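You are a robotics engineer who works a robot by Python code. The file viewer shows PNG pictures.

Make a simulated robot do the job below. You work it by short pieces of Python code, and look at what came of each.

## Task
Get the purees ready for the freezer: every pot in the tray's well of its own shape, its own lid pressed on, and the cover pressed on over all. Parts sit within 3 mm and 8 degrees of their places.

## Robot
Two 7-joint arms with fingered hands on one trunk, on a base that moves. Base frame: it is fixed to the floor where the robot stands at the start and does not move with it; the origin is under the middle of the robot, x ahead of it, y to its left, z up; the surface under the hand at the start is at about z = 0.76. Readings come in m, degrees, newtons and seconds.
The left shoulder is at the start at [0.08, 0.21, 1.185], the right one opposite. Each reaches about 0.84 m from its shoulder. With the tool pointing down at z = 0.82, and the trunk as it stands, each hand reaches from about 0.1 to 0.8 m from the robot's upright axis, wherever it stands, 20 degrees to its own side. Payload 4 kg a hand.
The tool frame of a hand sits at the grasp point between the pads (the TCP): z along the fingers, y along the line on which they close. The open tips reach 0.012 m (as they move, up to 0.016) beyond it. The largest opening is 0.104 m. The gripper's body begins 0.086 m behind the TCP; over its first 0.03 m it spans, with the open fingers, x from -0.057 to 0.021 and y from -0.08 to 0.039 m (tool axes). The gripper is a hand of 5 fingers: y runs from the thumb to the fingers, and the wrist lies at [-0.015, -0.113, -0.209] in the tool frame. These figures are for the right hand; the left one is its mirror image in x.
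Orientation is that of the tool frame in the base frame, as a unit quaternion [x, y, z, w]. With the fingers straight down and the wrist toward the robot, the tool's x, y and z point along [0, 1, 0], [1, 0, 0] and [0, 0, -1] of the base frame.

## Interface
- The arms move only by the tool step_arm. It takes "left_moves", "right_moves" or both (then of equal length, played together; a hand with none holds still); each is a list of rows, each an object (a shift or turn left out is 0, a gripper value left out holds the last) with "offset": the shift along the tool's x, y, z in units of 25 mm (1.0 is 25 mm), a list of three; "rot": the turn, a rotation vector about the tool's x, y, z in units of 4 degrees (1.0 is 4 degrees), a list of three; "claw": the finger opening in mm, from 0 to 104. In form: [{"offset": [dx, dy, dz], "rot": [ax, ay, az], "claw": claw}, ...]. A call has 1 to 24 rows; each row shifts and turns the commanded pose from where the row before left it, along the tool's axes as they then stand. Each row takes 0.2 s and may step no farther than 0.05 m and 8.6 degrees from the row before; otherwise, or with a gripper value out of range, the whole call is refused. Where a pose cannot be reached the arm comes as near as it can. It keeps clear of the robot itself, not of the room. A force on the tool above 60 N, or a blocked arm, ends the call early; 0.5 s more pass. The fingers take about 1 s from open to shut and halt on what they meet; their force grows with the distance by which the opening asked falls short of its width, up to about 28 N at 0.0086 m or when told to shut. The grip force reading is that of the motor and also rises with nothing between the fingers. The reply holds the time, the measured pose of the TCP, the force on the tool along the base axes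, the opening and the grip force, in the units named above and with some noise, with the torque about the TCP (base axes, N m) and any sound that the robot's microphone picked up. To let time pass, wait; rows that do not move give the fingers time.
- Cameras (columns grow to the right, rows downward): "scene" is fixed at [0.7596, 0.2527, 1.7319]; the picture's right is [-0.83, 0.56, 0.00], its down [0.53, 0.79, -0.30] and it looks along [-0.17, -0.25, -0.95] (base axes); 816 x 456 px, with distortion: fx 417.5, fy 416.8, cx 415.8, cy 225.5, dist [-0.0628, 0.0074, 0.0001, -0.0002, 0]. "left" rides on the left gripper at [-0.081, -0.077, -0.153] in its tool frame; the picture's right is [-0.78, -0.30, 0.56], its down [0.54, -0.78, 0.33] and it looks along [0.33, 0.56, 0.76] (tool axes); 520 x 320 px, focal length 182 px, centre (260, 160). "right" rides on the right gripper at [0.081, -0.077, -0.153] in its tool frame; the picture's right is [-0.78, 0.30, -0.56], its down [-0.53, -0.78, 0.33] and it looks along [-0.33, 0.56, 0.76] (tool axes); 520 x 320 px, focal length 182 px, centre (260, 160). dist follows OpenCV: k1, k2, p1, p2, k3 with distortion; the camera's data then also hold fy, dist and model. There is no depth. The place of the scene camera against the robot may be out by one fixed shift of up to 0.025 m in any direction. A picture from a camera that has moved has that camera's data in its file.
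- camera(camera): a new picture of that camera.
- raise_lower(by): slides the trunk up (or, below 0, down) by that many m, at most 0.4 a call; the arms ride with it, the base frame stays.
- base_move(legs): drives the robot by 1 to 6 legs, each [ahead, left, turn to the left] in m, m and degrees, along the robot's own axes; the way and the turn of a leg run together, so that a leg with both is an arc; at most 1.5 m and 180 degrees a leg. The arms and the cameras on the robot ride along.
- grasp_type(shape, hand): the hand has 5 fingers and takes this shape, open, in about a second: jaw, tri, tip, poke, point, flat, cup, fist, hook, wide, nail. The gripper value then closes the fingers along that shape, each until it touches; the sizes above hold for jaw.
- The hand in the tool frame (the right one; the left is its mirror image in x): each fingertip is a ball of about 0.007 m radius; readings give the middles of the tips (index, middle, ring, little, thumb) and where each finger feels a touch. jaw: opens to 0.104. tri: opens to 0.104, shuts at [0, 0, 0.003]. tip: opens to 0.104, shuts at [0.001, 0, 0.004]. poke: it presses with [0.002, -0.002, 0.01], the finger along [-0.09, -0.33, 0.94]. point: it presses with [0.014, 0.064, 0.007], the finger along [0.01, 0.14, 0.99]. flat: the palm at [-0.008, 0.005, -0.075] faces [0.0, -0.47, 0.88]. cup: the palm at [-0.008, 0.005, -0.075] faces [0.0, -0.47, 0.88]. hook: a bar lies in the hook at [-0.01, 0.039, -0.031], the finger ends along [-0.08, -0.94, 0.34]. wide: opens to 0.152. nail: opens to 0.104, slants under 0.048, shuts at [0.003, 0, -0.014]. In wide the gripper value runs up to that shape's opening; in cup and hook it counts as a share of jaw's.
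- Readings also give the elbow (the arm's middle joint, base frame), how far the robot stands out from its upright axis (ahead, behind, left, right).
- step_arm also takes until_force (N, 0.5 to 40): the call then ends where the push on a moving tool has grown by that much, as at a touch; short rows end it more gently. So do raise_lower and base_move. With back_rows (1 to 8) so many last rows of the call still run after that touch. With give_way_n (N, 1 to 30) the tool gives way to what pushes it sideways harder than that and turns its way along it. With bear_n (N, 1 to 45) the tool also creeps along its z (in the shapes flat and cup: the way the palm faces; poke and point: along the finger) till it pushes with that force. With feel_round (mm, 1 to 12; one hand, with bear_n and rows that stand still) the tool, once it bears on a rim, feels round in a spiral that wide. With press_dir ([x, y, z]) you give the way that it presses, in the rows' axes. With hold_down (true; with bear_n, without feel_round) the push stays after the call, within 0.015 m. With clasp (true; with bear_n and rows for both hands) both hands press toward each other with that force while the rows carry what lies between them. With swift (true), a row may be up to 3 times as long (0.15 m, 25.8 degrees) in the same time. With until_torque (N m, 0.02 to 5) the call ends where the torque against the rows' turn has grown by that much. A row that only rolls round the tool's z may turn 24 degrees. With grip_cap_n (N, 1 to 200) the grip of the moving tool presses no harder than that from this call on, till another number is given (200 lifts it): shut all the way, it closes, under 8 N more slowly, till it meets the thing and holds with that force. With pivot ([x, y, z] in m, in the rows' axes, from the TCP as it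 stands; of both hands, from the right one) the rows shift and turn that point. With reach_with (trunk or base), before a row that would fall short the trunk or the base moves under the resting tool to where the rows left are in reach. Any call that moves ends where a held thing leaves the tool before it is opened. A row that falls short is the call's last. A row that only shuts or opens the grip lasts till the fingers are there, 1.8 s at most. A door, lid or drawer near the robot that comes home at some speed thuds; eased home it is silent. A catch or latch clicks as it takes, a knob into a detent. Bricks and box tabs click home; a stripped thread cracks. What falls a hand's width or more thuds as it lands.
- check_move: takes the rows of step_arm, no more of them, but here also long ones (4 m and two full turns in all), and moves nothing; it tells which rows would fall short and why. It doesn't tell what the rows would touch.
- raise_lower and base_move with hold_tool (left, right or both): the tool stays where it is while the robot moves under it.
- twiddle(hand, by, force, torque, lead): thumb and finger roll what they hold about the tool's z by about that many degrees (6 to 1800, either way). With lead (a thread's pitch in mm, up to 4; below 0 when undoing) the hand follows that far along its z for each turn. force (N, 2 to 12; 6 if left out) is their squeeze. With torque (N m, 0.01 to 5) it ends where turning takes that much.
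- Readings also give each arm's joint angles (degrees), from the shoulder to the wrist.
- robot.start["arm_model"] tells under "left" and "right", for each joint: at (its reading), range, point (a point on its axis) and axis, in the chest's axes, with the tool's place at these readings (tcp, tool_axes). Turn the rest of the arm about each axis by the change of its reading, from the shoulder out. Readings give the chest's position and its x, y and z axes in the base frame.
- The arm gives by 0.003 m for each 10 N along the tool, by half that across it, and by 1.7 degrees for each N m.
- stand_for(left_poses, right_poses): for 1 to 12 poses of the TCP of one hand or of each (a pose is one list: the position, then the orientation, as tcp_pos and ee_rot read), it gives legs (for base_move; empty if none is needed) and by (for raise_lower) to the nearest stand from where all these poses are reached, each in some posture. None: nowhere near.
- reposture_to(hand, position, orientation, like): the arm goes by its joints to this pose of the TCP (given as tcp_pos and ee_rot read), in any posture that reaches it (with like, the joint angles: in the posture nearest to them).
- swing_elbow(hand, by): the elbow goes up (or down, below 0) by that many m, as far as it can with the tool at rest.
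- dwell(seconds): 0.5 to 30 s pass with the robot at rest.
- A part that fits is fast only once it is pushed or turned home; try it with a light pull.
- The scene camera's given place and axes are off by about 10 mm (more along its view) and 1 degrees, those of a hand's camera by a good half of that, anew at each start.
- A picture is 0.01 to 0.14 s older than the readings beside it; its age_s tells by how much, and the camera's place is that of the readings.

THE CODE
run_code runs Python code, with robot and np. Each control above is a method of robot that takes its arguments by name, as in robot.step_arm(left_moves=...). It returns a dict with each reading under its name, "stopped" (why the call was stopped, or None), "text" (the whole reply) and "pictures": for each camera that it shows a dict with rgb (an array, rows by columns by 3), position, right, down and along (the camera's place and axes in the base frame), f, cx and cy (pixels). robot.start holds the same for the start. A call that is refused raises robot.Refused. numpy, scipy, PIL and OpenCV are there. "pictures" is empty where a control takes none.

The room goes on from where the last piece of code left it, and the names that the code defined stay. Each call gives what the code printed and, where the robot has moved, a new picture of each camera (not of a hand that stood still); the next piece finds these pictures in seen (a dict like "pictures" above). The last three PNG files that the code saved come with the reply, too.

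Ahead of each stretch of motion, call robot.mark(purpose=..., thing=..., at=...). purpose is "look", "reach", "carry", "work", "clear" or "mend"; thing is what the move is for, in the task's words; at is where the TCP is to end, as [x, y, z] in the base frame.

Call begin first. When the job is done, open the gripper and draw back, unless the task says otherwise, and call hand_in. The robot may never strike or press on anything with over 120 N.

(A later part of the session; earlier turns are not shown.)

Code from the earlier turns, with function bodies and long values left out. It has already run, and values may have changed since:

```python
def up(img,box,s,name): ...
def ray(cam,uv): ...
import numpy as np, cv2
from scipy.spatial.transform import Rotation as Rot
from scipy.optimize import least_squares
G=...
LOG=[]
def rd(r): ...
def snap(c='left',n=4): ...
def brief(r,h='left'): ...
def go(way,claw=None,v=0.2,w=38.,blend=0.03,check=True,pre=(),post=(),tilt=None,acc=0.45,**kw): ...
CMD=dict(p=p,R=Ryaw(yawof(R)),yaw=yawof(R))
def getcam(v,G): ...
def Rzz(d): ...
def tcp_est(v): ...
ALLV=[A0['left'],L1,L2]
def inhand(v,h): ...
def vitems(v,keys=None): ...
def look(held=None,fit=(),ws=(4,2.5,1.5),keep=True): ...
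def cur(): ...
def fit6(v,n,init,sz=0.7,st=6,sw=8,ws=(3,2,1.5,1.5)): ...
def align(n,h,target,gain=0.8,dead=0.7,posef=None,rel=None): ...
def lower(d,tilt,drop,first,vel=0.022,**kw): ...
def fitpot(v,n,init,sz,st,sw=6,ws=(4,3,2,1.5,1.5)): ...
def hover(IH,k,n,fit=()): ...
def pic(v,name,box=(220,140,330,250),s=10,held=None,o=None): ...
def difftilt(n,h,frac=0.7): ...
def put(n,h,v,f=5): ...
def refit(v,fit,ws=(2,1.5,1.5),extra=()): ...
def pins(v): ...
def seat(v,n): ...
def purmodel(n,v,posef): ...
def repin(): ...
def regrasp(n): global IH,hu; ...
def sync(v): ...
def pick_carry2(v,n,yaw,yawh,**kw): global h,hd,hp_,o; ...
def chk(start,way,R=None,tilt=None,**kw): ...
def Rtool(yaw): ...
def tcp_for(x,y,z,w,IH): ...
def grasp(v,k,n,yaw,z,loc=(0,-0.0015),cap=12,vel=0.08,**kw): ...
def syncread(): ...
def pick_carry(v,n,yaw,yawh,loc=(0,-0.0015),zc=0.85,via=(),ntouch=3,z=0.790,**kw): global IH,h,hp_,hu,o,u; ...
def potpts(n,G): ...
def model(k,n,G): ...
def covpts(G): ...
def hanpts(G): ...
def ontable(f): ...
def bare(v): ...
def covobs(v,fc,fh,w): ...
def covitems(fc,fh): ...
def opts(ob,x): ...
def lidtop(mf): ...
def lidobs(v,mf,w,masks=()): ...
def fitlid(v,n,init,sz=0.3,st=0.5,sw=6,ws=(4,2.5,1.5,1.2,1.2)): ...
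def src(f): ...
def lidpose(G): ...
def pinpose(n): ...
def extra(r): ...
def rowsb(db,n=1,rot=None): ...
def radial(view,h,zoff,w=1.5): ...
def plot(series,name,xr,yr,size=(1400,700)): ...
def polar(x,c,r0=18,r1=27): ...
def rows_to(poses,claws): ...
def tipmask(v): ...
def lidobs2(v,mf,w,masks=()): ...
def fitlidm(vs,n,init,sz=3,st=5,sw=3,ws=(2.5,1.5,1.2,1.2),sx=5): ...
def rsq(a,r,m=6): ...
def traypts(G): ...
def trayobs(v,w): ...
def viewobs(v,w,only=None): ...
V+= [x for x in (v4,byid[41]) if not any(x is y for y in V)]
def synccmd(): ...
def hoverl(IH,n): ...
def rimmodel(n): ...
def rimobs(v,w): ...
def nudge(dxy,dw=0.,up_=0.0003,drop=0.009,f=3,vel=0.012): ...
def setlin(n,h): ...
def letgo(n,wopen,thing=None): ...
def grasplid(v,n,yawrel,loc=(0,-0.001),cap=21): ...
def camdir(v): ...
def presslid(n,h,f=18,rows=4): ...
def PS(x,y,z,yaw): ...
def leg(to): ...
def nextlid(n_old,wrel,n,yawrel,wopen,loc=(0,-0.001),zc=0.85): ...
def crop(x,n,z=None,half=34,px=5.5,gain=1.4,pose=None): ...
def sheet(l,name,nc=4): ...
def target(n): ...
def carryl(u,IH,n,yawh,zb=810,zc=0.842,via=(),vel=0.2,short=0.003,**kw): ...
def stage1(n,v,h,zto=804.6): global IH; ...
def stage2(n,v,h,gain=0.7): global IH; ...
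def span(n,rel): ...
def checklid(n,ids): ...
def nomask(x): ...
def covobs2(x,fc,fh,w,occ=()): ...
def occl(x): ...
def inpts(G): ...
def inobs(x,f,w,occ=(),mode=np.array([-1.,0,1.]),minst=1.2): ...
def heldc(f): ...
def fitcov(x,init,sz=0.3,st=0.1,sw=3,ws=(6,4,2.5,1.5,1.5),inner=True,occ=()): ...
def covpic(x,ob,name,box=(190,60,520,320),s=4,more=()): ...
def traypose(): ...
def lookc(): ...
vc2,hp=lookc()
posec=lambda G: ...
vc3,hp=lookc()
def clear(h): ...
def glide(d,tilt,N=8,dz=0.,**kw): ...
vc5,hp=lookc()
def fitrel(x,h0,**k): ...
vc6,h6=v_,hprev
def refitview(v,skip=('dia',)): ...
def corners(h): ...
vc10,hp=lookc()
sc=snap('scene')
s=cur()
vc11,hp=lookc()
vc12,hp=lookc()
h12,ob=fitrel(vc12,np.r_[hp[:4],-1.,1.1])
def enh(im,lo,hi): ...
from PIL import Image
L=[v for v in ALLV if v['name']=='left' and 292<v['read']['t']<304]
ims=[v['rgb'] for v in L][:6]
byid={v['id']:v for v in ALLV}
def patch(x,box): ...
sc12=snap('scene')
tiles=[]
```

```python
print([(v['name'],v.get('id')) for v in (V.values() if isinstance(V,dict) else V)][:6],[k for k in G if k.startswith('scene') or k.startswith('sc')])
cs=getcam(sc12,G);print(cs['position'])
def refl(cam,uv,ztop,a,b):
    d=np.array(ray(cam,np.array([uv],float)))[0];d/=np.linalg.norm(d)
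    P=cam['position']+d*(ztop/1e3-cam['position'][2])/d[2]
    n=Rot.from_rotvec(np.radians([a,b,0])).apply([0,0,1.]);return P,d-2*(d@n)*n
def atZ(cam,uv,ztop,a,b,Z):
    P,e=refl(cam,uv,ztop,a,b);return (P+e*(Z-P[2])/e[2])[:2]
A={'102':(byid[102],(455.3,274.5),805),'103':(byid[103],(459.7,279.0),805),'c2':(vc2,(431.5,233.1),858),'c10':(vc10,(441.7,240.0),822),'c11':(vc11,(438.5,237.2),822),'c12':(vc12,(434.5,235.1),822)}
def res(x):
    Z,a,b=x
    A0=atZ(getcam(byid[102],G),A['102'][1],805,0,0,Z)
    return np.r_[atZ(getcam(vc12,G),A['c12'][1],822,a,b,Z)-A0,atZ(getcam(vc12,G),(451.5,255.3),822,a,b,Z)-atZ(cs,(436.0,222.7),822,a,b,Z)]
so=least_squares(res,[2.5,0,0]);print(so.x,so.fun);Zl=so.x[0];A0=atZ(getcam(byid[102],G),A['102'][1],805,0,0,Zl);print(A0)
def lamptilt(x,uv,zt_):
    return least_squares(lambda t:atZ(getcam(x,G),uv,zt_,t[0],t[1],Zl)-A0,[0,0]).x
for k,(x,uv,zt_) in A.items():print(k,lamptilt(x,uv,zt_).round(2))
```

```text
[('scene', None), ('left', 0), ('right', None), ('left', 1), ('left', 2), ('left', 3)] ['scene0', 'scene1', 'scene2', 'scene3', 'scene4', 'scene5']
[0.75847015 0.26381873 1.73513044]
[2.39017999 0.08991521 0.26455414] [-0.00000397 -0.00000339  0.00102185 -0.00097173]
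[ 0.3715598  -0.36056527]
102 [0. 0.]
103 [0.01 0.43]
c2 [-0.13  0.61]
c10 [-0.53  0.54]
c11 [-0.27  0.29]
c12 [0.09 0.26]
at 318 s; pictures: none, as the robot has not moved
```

```python
import cv2
def sctop(x):
    g=x['rgb'].astype(float).min(2)[170:250,385:470]
    big=cv2.resize(g,None,fx=8,fy=8,interpolation=cv2.INTER_CUBIC);m=(big>247).astype(np.uint8)
    n,lab,st,cen=cv2.connectedComponentsWithStats(m);k=1+st[1:,4].argmax()
    yy,xx=np.nonzero(lab==k);P=np.c_[(xx+.5)/8-.5+385,(yy+.5)/8-.5+170];Q=P[P[:,1]<P[:,1].min()+0.5]
    return Q.mean(0)
C0=atZ(cs,sctop(sc12),822,0.09,0.26,Zl)
def sctilt(x,zt_=822):
    uv=sctop(x);return least_squares(lambda t:atZ(cs,uv,zt_,t[0],t[1],Zl)-C0,[0,0]).x.round(2)
print(sctop(sc12),sctilt(sc12),sctop(sc),sctilt(sc))
def fitT(x,h0,t):
    tc=(Rzz(-h0[3])@np.r_[t,0])[:2]
    return fitcov(x,np.r_[h0[:4],tc],sz=1.5,st=0.03,sw=5,ws=(8,6,4,3,2.5,1.5,1.5),inner=False)
h12t,ob=fitT(vc12,h12,[0.09,0.26])
h102,ob=fitT(byid[102],np.r_[743.4,-90.7,761.2,-1.44],[0,0])
def sweep(shift,rotb,dw,N,piv=0.059,S=None,**kw):
    """shift (base, m), tilt change about base x,y (deg) and turn, about the middle of the cover's rim"""
    p0,R0=CMD['p'].copy(),CMD['R'].copy();c=p0-[0.0007,0.0009,piv];P=[]
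    for k in range(N):
        f,g=(S[k] if S else ((k+1)/N,)*2)
        D=Rzz(dw*f)@Rot.from_rotvec(np.radians(np.r_[rotb,0])*g).as_matrix()
        P.append((c+np.array(shift)*f+D@(p0-c),D@R0))
    rows,p,R=rows_to(P,[None]*N)
    r=rd(robot.step_arm(left_moves=rows,**kw));CMD.update(p=p,R=R,yaw=CMD['yaw']+dw);brief(r);print(extra(r))
    if r['stopped']:synccmd()
    return r
IHc=inhand(vc12,h12t)
r=sweep([-0.0025,-0.002,-0.0006],[-1.3,1.1],-1.0,4,S=[(0,0.5),(0.15,1),(0.6,1),(1,1)],until_force=5)
sc13=snap('scene');t13=sctilt(sc13);print('tilt',t13)
vc13,hp=lookc();h13,ob=fitT(vc13,hp,t13);print(traypose(),corners(h13))
covpic(vc13,ob,'cov_i.png',more=vitems(vc13))
```

```text
[424.20588235 208.19117647] [0.09 0.26] [423.4375 203.1875] [-0.41  0.49]
cover [478.34 -53.86 778.59  -0.26   0.09   0.26] [0.24 0.15 0.26 0.13 0.03 0.03] [('han', 19, 0.96, 0.96), ('cov', 106, 0.02, 0.12)]
cover [743.43 -90.81 760.93  -1.52  -0.     0.  ] [0.14 0.13 0.27 0.1  0.03 0.03] [('han', 57, 0.1, 0.25), ('cov', 166, 0.02, 0.1)]
t 319.4 tcp [478.5 -53.2 834.6] yaw -1.0 tilt [ 0.89 -1.35] F [0.3, 0.2, 0.0] T [0.0, 0.02, 0.04] w 0.0103 gf 13.3 stopped None
  tips [[-8.8, 11.0, 4.8], [8.4, 11.7, 4.4], [-0.4, -14.0, 3.2]] q [-6.6, 14.4, -25.1, 104.0, -24.7, -95.0, 52.3] elbow [0.2423, 0.1973, 0.8916] chest z 1.1874
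  > left_touch: [[-0.008, 0.0072, 0.0046], [0.0089, 0.0068, 0.0038], -, -, [-0.0002, -0.0084, 0.0025]]
  > left joints allow a turn about the tool's z of: [250.0, -160.0]
[]
tilt [-1.3   1.39]
view 117 [ 0.62 -1.04 -0.57 -0.03 -0.   -0.03] sd [0.27 0.24 0.17] tcp_est [478.7 -53.7 835.9]
  res {'lin_half': (24, 0.22), 'lin_pent': (19, 0.42), 'lin_tri': (49, 0.48), 'lin_rect': (8, 0.47), 'lin_oval': (70, 0.22), 'lin_dia': (163, 0.22), 'lin_sq': (64, 0.1), 'lin_circ': (83, 0.24)}
pred [477.08 -56.12 778.41  -1.08   0.     0.  ]
cover [477.17 -55.29 778.69  -2.03  -1.33   1.37] [0.15 0.12 0.24 0.1  0.03 0.03] [('han', 21, 0.51, 0.51), ('cov', 165, -0.02, 0.15)]
[470.37768464 -59.21272905  -2.24378502] {(1, 1): 773.5, (1, -1): 778.6, (-1, 1): 778.8, (-1, -1): 783.9}
at 319 s; pictures: scene, cov_i.png
```

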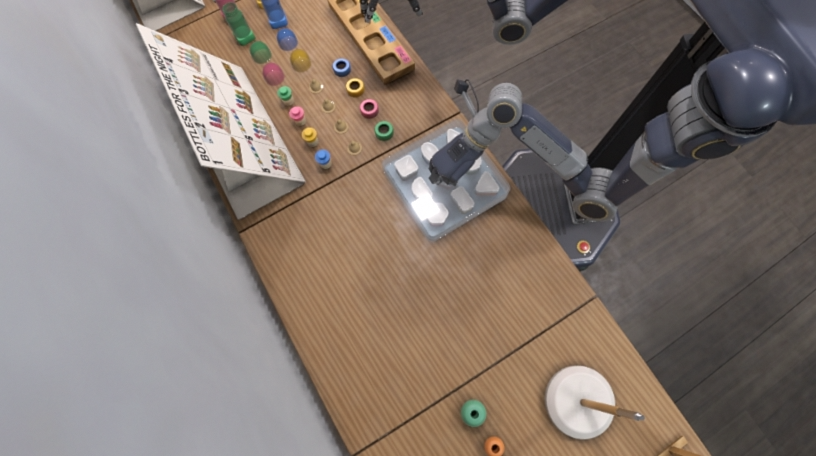

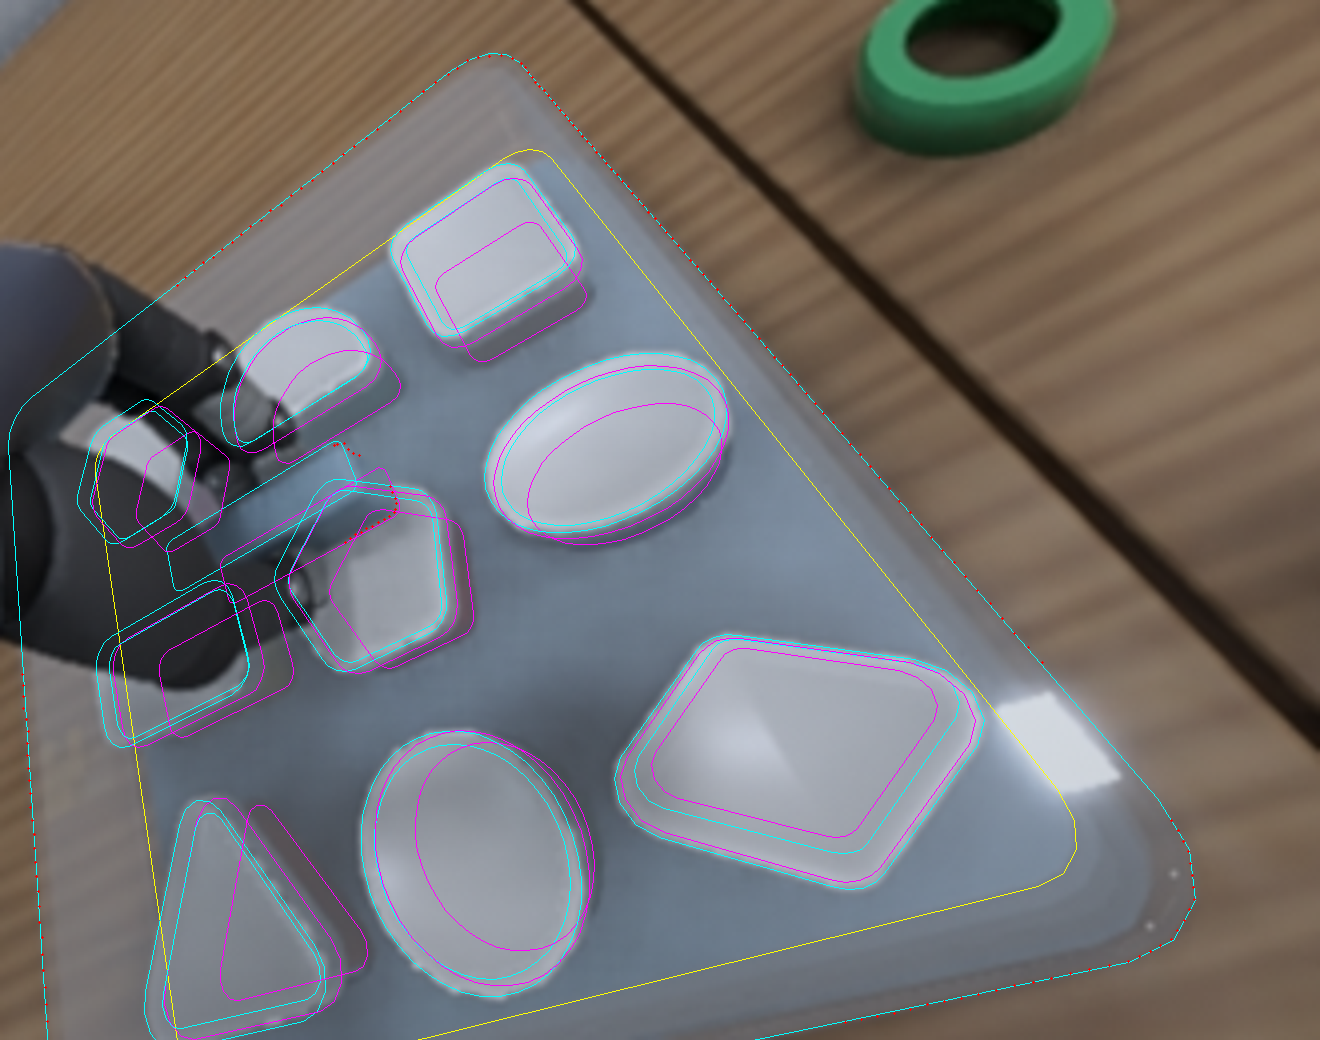

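```python
IHc=inhand(vc13,h13)
r=sweep([-0.0086,-0.0056,0.0003],[0.25,-0.25],0.0,6,S=[(0.1,1),(0.3,1),(0.55,1),(0.75,1),(0.9,1),(1,1)],until_force=4)
sc14=snap('scene');t14=sctilt(sc14);print('tilt',t14)
vc14,hp=lookc();h14,ob=fitT(vc14,hp,t14);print(traypose(),corners(h14))
covpic(vc14,ob,'cov_j.png',more=vitems(vc14))
```

```text
t 320.8 tcp [470.4 -59.3 836.2] yaw -0.8 tilt [ 0.64 -1.11] F [0.4, 0.9, -2.7] T [0.0, -0.02, 0.02] w 0.0104 gf 13.3 stopped None
  tips [[-7.9, 11.6, 4.0], [8.4, 11.7, 4.4], [1.0, -13.2, 3.8]] q [-8.1, 14.6, -26.1, 103.8, -25.8, -96.2, 53.9] elbow [0.2434, 0.1977, 0.8909] chest z 1.1873
  > left_touch: [[-0.0079, 0.007, 0.0049], [0.0089, 0.0068, 0.0042], -, -, [-0.0001, -0.0087, 0.003]]
  > left joints allow a turn about the tool's z of: [250.0, -150.0]
[]
tilt [-0.61  1.02]
view 118 [ 0.17 -0.85 -0.53  0.   -0.01  0.01] sd [0.27 0.24 0.17] tcp_est [470.6 -59.1 835.8]
  res {'lin_half': (20, 0.1), 'lin_pent': (11, 0.45), 'lin_tri': (69, 0.39), 'lin_oval': (65, 0.19), 'lin_dia': (153, 0.28), 'lin_sq': (61, 0.12), 'lin_circ': (78, 0.26)}
pred [469.2  -60.23 778.55  -2.02   0.     0.  ]
cover [469.08 -60.21 778.12  -2.48  -0.65   1.  ] [0.15 0.12 0.23 0.09 0.03 0.03] [('han', 22, 0.91, 0.91), ('cov', 164, -0.01, 0.11)]
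[470.37768464 -59.21272905  -2.24378502] {(1, 1): 775.0, (1, -1): 777.4, (-1, 1): 778.8, (-1, -1): 781.3}
at 321 s; pictures: scene, left, cov_j.png
```

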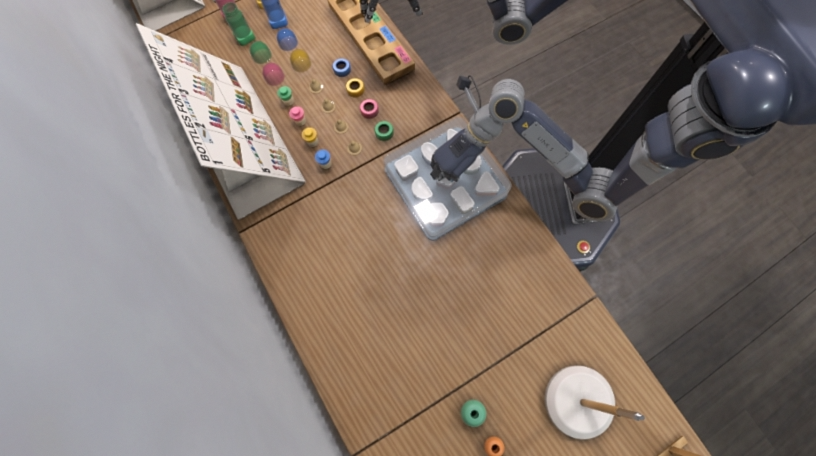

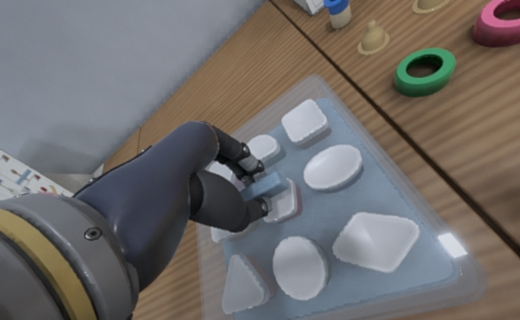

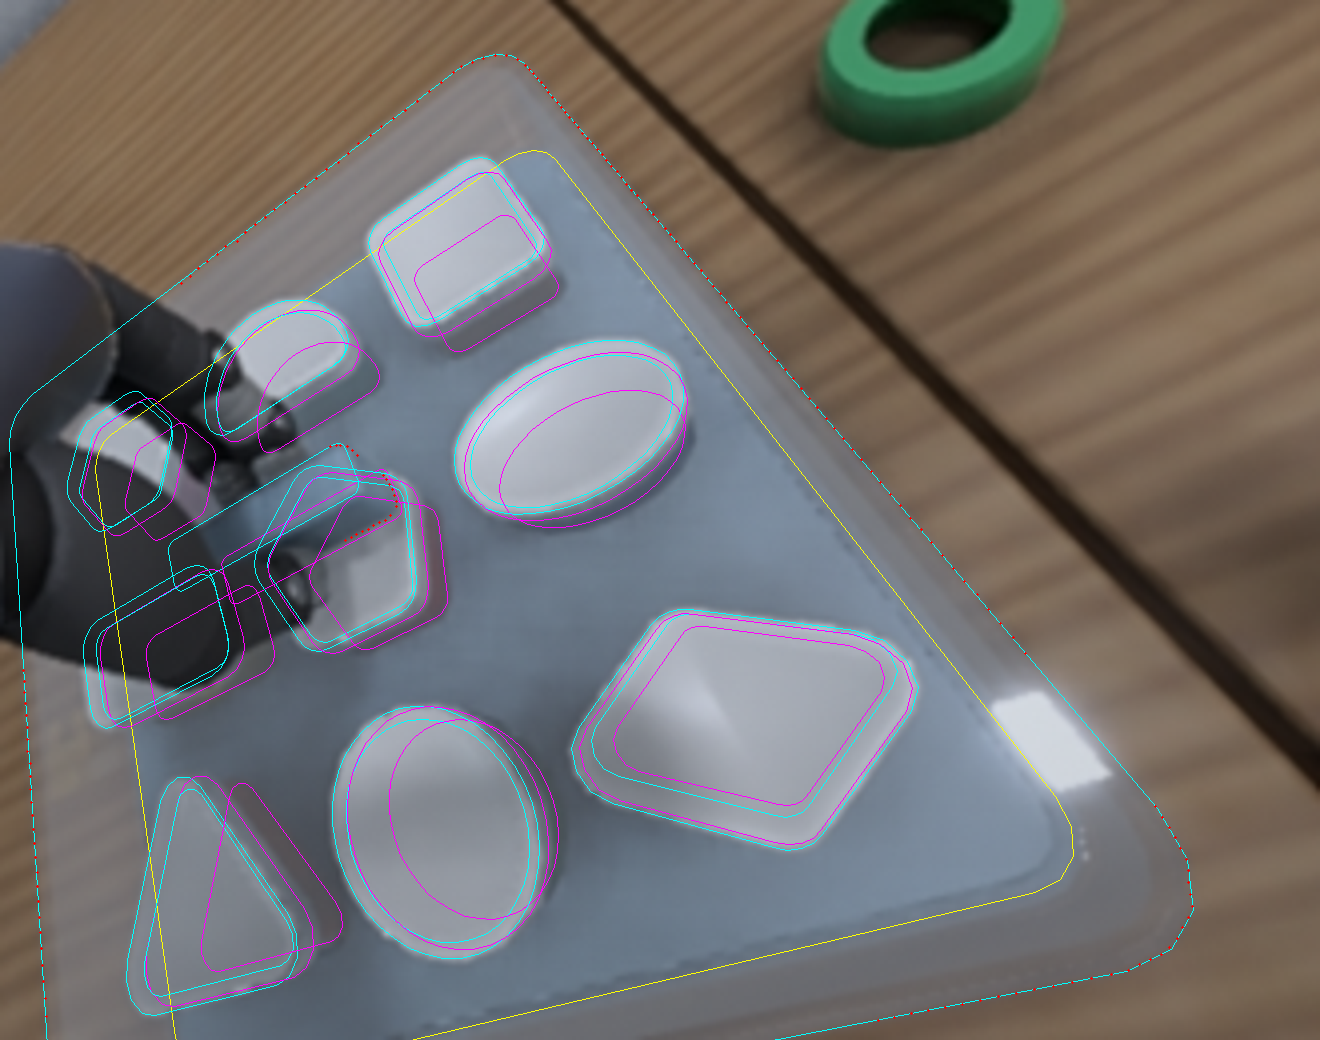

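```python
IHc=inhand(vc14,h14)
p0,R0=CMD['p'].copy(),CMD['R'].copy();c=p0-[0.0007,0.0009,0.059];P=[]
for sh,g in [((0,0,-1.5),.5),((0,0,-3.1),1),((0.2,0.15,-4.8),1),((0.5,0.4,-6.5),1),((0.6,0.5,-8.2),1),((0.6,0.5,-9.9),1),((0.6,0.5,-11.6),1)]:
    D=Rot.from_rotvec(np.radians([0.55,-0.9,0])*g).as_matrix();P.append((c+np.array(sh)/1e3+D@(p0-c),D@R0))
rows,p,R=rows_to(P,[None]*len(P))
r=rd(robot.step_arm(left_moves=rows,until_force=5));CMD.update(p=p,R=R);brief(r);print(extra(r))
if r['stopped']:synccmd()
sc15=snap('scene');t15=sctilt(sc15,816);print('tilt',t15)
vc15,hp=lookc();h15,ob=fitT(vc15,hp,t15);print(traypose(),corners(h15))
covpic(vc15,ob,'cov_k.png',more=vitems(vc15))
```

```text
t 322.9 tcp [469.3 -58.6 827.7] yaw -0.8 tilt [-1.03  0.48] F [0.7, 0.4, -1.5] T [-0.02, -0.01, 0.02] w 0.0097 gf 13.1 stopped stopped in row 7 (left hand): the force on the tool changed by as much as was asked; the commanded pose now lies on the row's line, as far along as the tool got
  tips [[-7.9, 11.6, 4.0], [8.4, 11.7, 4.4], [1.0, -13.2, 3.8]] q [-8.4, 13.7, -26.5, 102.9, -27.2, -94.8, 55.0] elbow [0.2393, 0.201, 0.8925] chest z 1.1873
  > left_touch: [[-0.0086, 0.0068, 0.0044], [0.0095, 0.0079, 0.0037], -, -, [0.0002, -0.0094, 0.0031]]
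  > left joints allow a turn about the tool's z of: [250.0, -150.0]
  > stopped in row 7 (left hand): the force on the tool changed by as much as was asked; the commanded pose now lies on the row's line, as far along as the tool got
["stopped in row 7 (left hand): the force on the tool changed by as much as was asked; the commanded pose now lies on the row's line, as far along as the tool got"]
cmd [468.9 -58.9 828.1] was [468.7 -58.5 824.1]
tilt [0.13 0.28]
view 119 [-0.88  0.21 -0.98 -0.05 -0.04 -0.02] sd [0.26 0.22 0.15] tcp_est [469.6 -59.6 828.2]
  res {'lin_half': (21, 0.17), 'lin_pent': (5, 0.49), 'lin_tri': (68, 0.51), 'lin_rect': (9, 0.45), 'lin_oval': (67, 0.18), 'lin_dia': (160, 0.17), 'lin_sq': (61, 0.11), 'lin_circ': (81, 0.23)}
pred [468.99 -60.34 770.54  -2.44   0.     0.  ]
cover [469.24 -60.11 770.6   -2.51   0.11   0.28] [0.16 0.12 0.25 0.1  0.03 0.03] [('han', 24, 0.99, 0.99), ('cov', 162, -0.01, 0.13)]
[470.37768464 -59.21272905  -2.24378502] {(1, 1): 770.3, (1, -1): 769.8, (-1, 1): 771.4, (-1, -1): 770.9}
at 323 s; pictures: scene, left, cov_k.png
```

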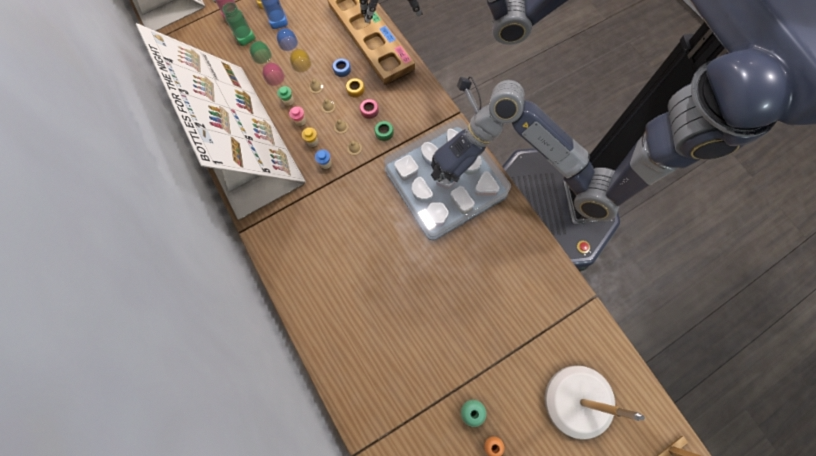

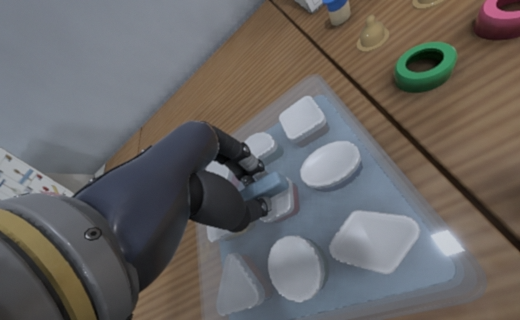

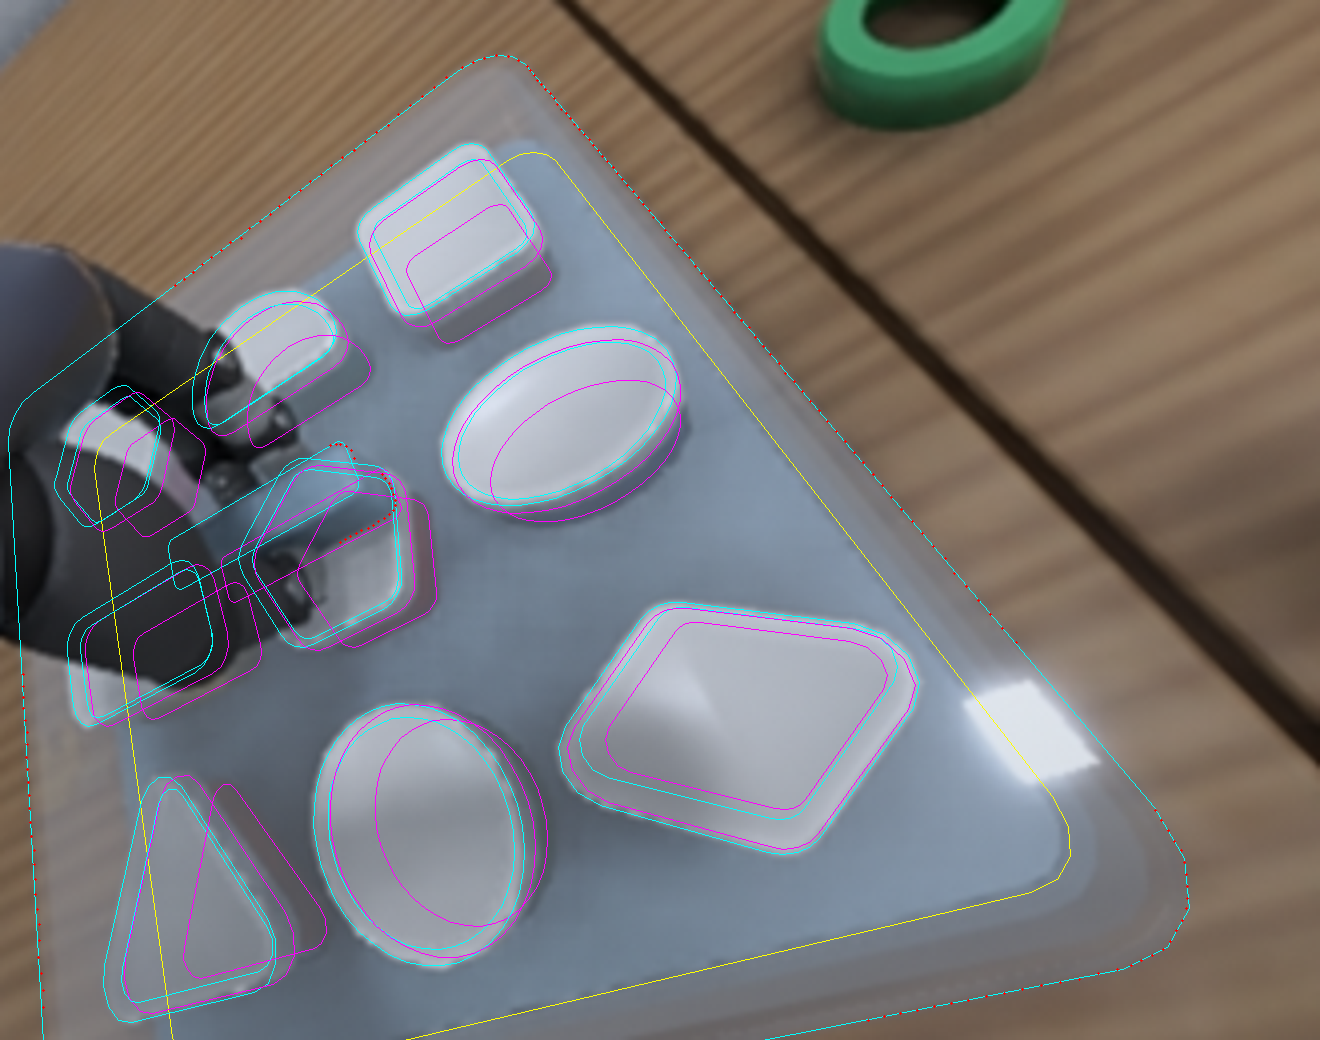

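```python
byid={v['id']:v for v in ALLV}
checklid('dia',[104,105,106,107])
checklid('dia',list(range(113,120)))
for n in ['sq','oval','circ','tri','half']:
    try: checklid(n,list(range(113,120)))
    except Exception as e: print(n,e)
print({k:round(float(G[k]),2) for k in G if len(k)<9 and not k.startswith('v') and '_' not in k})
```

```text
dia 4 views; bottom over table 36.2±0.3 tilt 2.2 -7.0 ±1.3 off well [ 0.5 -0.  -0.6]
dia 7 views; bottom over table 36.4±0.1 tilt 3.5 1.7 ±1.2 off well [-1.1  1.5 -1.3]
sq 7 views; bottom over table 37.3±0.3 tilt 0.6 -0.1 ±0.3 off well [-1.2  0.4  0.5]
oval 7 views; bottom over table 36.8±0.5 tilt -1.8 0.8 ±1.4 off well [-0.2 -0.2  0.3]
circ 7 views; bottom over table 37.2±0.3 tilt -0.4 -0.1 ±0.3 off well [-0.4  0.1  0.2]
tri 7 views; bottom over table 36.8±0.5 tilt -1.1 1.5 ±0.3 off well [ 0.4 -0.3  0.6]
half 7 views; bottom over table 36.2±1.5 tilt 0.8 0.3 ±0.8 off well [1.1 0.6 0.8]
{'r': 5.93, 'zt': 761.2, 'hp': 35.77, 'hl': 8.0, 'ht': 14.6, 'dw': 0.76, 'dl': 2.87, 'pitch': 71.88, 'tx': 470.41, 'ty': -59.35, 'tyaw': -2.24, 'scene0': 7.17, 'scene1': 7.19, 'scene2': -5.67, 'scene3': 0.11, 'scene4': -0.88, 'scene5': -0.38, 'left0': -0.48, 'left1': 2.2, 'left2': -1.94, 'left3': -0.17, 'left4': 0.3, 'left5': -0.21, 'right0': 3.68, 'right1': 2.58, 'right2': -0.99, 'right3': -0.9, 'right4': 0.12, 'right5': 0.37, 'pp': -0.5, 'tp': -0.29, 'zf': 5.4, 'wall': 2.2, 'pd': 2.5, 'zl': 36.65}
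at 323 s; pictures: none, as the robot has not moved
```

```python
robot.mark(purpose='work',thing='cover',at=[0.470,-0.058,0.826])
rows=rowsb([0.0006,0.0005,0])+[{} for _ in range(5)]
r=rd(robot.step_arm(left_moves=rows,bear_n=25,grip_cap_n=24));brief(r);print(extra(r));print(r['text'][-600:])
```

```text
t 324.3 tcp [469.7 -60.6 828.8] yaw -1.0 tilt [-1.28 -0.08] F [-4.0, 3.1, 23.0] T [-0.02, 0.32, 0.0] w 0.0097 gf 23.9 stopped None
  tips [[-7.4, 12.2, 4.2], [9.9, 12.1, 3.5], [0.5, -13.2, 2.8]] q [-8.2, 13.5, -26.3, 102.5, -26.8, -93.8, 55.0] elbow [0.238, 0.2018, 0.8914] chest z 1.1864
  > left_mean force: [-2.91, 2.15, 21.15]
  > left_touch: [[-0.0067, 0.0075, 0.004], [0.0089, 0.0084, 0.0027], -, -, [-0.0002, -0.0111, 0.0063]]
  > left joints allow a turn about the tool's z of: [250.0, -40.0]
  > heard: snap
['heard: snap']
pe: jaw
right_fingertips: [[0.0066, 0.058, 0.0023], [-0.0103, 0.0594, 0.0036], [-0.0285, 0.0586, 0.0002], [-0.0432, 0.0571, -0.0188], [-0.0007, -0.0599, 0.0021]]
right_joint angles: [8.2, 42.3, -1.0, 99.2, 5.2, -104.6, -4.2]
right_elbow: [0.1507, -0.2601, 0.9497]
left joints allow a turn about the tool's z of: [250.0, -40.0]
trunk travel left (down, up): [-0.561, 0.279]
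robot x, y, heading: [0.0238, 0.071, -27.4]
stands out: [0.625, 0.27, 0.282, 0.304]
chest position: [0.0224, 0.0739, 1.1864]
chest axes: [[0.8856, -0.4645, 0.0004], [0.4645, 0.8856, 0.0007], [-0.0006, -0.0004, 1.0]]
heard: snap
at 324 s; pictures: scene
```

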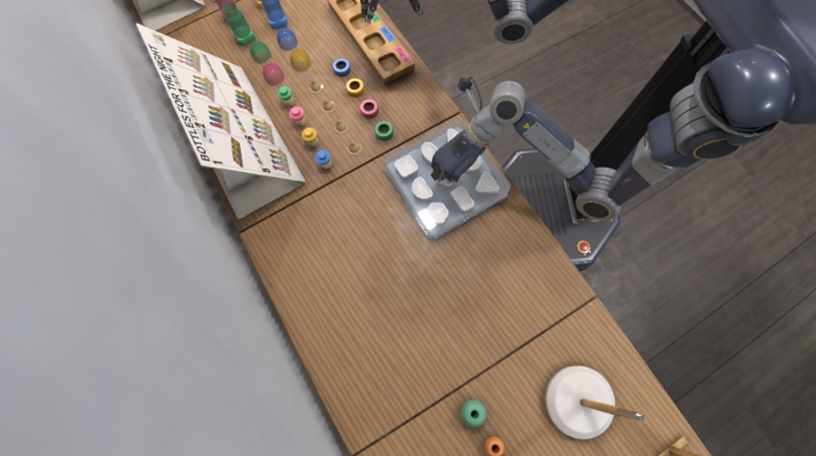

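```python
letgo('sq',45,thing='cover')
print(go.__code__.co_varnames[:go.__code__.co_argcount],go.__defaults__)
c=cur()
robot.mark(purpose='clear',thing='cover',at=[0.40,0.16,0.97])
r=go([[c[0],c[1],0.90,c[3]],[0.40,0.16,0.97,c[3]]],claw=104)
print(extra(LOG[-1]))
scF=snap('scene');print('tilt',sctilt(scF,815))
up(scF['rgb'],(375,105,525,250),8,'final_s.png')
```

```text
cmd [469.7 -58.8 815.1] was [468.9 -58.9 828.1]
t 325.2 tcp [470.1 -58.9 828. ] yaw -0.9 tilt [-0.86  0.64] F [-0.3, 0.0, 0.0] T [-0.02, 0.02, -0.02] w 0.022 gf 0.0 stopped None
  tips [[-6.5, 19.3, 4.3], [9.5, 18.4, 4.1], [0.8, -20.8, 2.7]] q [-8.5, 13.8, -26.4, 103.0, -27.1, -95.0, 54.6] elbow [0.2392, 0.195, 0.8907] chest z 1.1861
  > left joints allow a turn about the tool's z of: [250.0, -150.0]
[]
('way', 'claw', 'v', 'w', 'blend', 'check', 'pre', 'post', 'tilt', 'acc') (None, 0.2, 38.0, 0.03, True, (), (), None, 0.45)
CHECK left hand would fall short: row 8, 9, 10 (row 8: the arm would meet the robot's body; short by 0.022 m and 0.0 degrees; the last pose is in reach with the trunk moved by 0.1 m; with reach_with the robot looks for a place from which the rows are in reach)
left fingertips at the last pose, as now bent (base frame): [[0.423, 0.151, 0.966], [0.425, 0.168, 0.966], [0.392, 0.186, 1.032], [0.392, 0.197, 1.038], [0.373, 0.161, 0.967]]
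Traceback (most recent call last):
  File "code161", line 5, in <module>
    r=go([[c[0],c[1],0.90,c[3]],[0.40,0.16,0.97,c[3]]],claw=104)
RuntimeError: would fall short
at 325 s; pictures: scene, left
```

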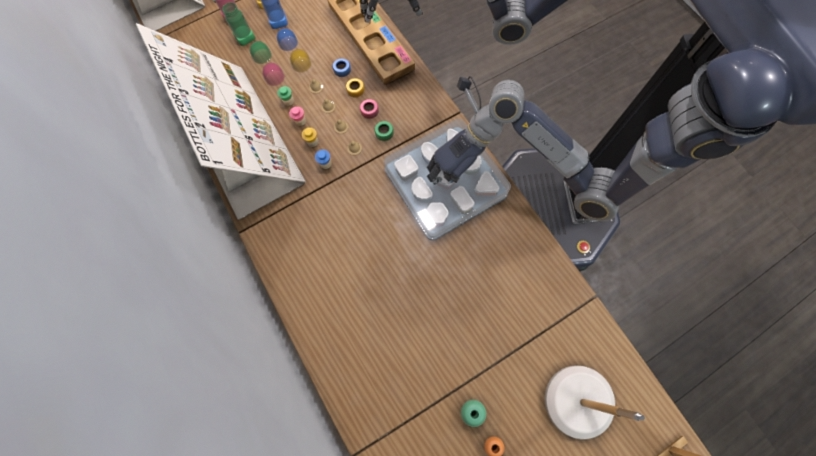

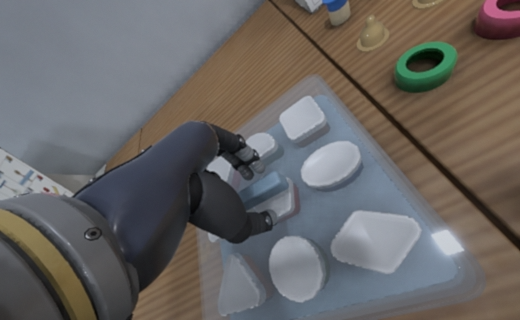

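```python
scF=snap('scene');tF=sctilt(scF,815);print('tilt',tF)
vF=look(keep=False);hF,ob=fitT(vF,h15,tF);print(traypose(),corners(hF))
c=cur();print(c)
robot.mark(purpose='clear',thing='cover',at=[0.49,0.19,0.95])
r=go([[c[0],c[1],0.90,c[3]],[0.49,0.19,0.95,c[3]]],claw=104)
print(extra(LOG[-1]))
scG=snap('scene');print('tilt',sctilt(scG,815))
up(scG['rgb'],(375,105,525,250),8,'final_s.png')
```

```text
tilt [0.12 0.28]
view 120 [-0.46 -0.45 -0.41 -0.03 -0.01 -0.  ] sd [0.26 0.23 0.15] tcp_est [470.1 -59.2 828.9]
  res {'lin_half': (20, 0.13), 'lin_pent': (5, 0.48), 'lin_tri': (62, 0.57), 'lin_rect': (8, 0.5), 'lin_oval': (68, 0.21), 'lin_dia': (160, 0.16), 'lin_sq': (60, 0.1), 'lin_circ': (81, 0.2)}
cover [469.93 -59.52 770.82  -2.51   0.11   0.28] [0.15 0.12 0.25 0.1  0.03 0.03] [('han', 26, 0.89, 0.89), ('cov', 162, -0.02, 0.13)]
[470.37768464 -59.21272905  -2.24378502] {(1, 1): 770.5, (1, -1): 770.1, (-1, 1): 771.6, (-1, -1): 771.2}
[ 0.46968187 -0.05884252  0.8288     -1.14961903]
t 328.1 tcp [488.9 190.1 951.5] yaw -2.1 tilt [-0.31  0.06] F [-1.2, -0.2, 0.4] T [0.02, 0.05, -0.02] w 0.0972 gf 0.0 stopped None
  tips [[-9.3, 56.3, 3.3], [9.6, 59.3, 4.4], [0.3, -59.1, 0.9]] q [24.4, 12.9, 0.0, 137.0, -0.2, -112.3, 1.3] elbow [0.2425, 0.2212, 0.8923] chest z 1.1862
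  > left joints allow a turn about the tool's z of: [240.0, -220.0]
  reading-cmd [-1.1  0.1  1.5] rows 11
[]
tilt [0.12 0.28]
at 329 s; pictures: scene, left, final_s.png
```

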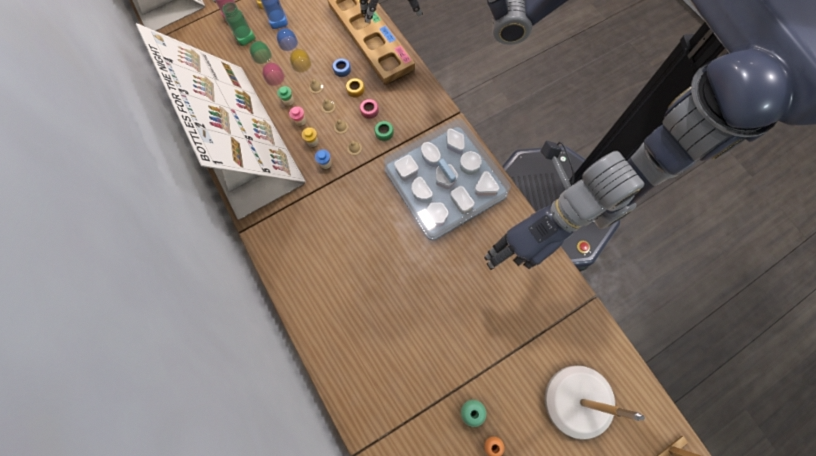

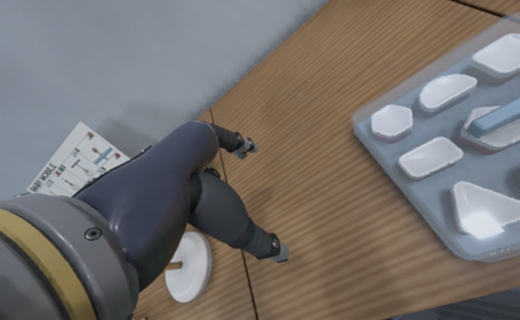

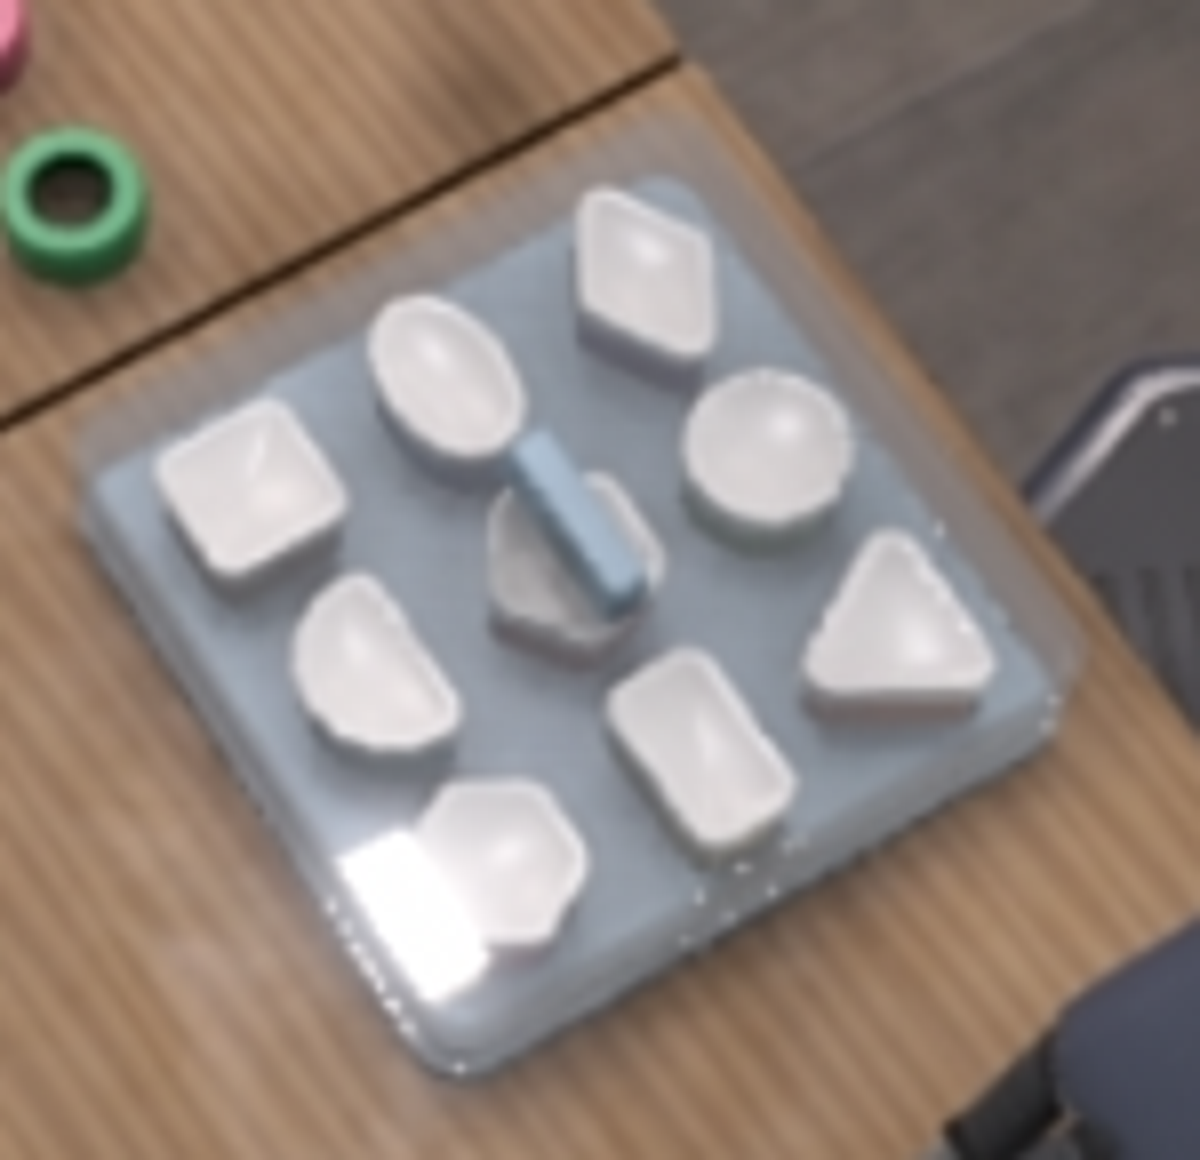

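```python
a=robot.start['pictures']['scene']['rgb'];b=scG['rgb']
dif=np.clip(np.abs(a.astype(float)-b.astype(float))*3,0,255).astype(np.uint8)
Image.fromarray(np.vstack([np.hstack([a,b]),np.hstack([dif,np.zeros_like(dif)])])).save('cmp.png')
```

```text
at 329 s; pictures: cmp.png
```

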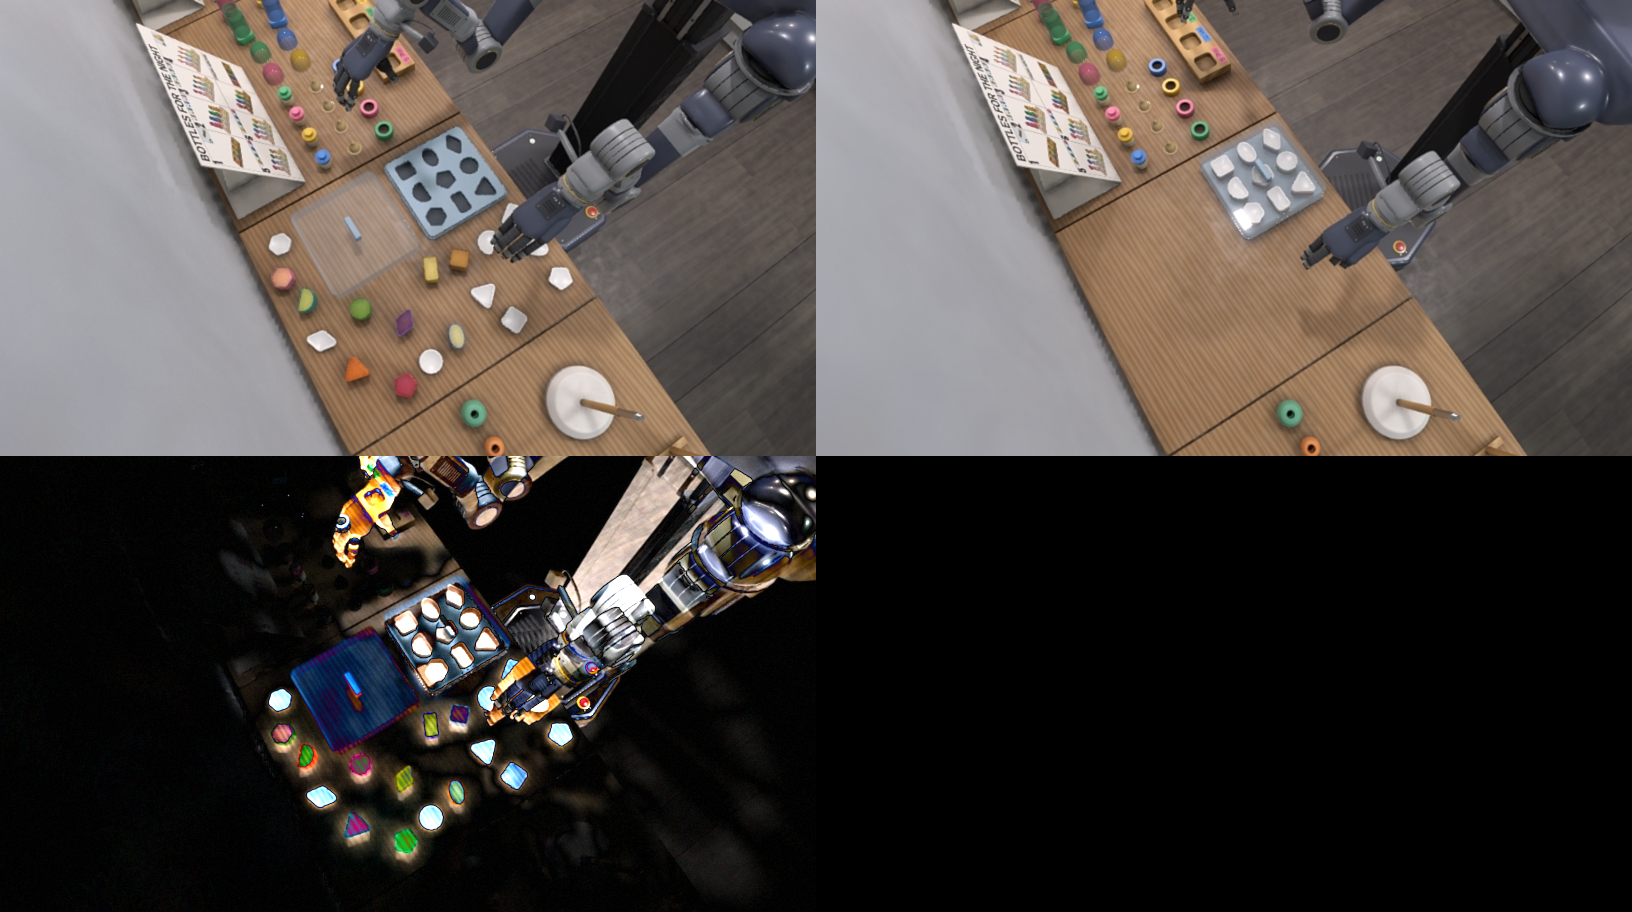

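Request:
hand_in()

```text
Handed in.
```

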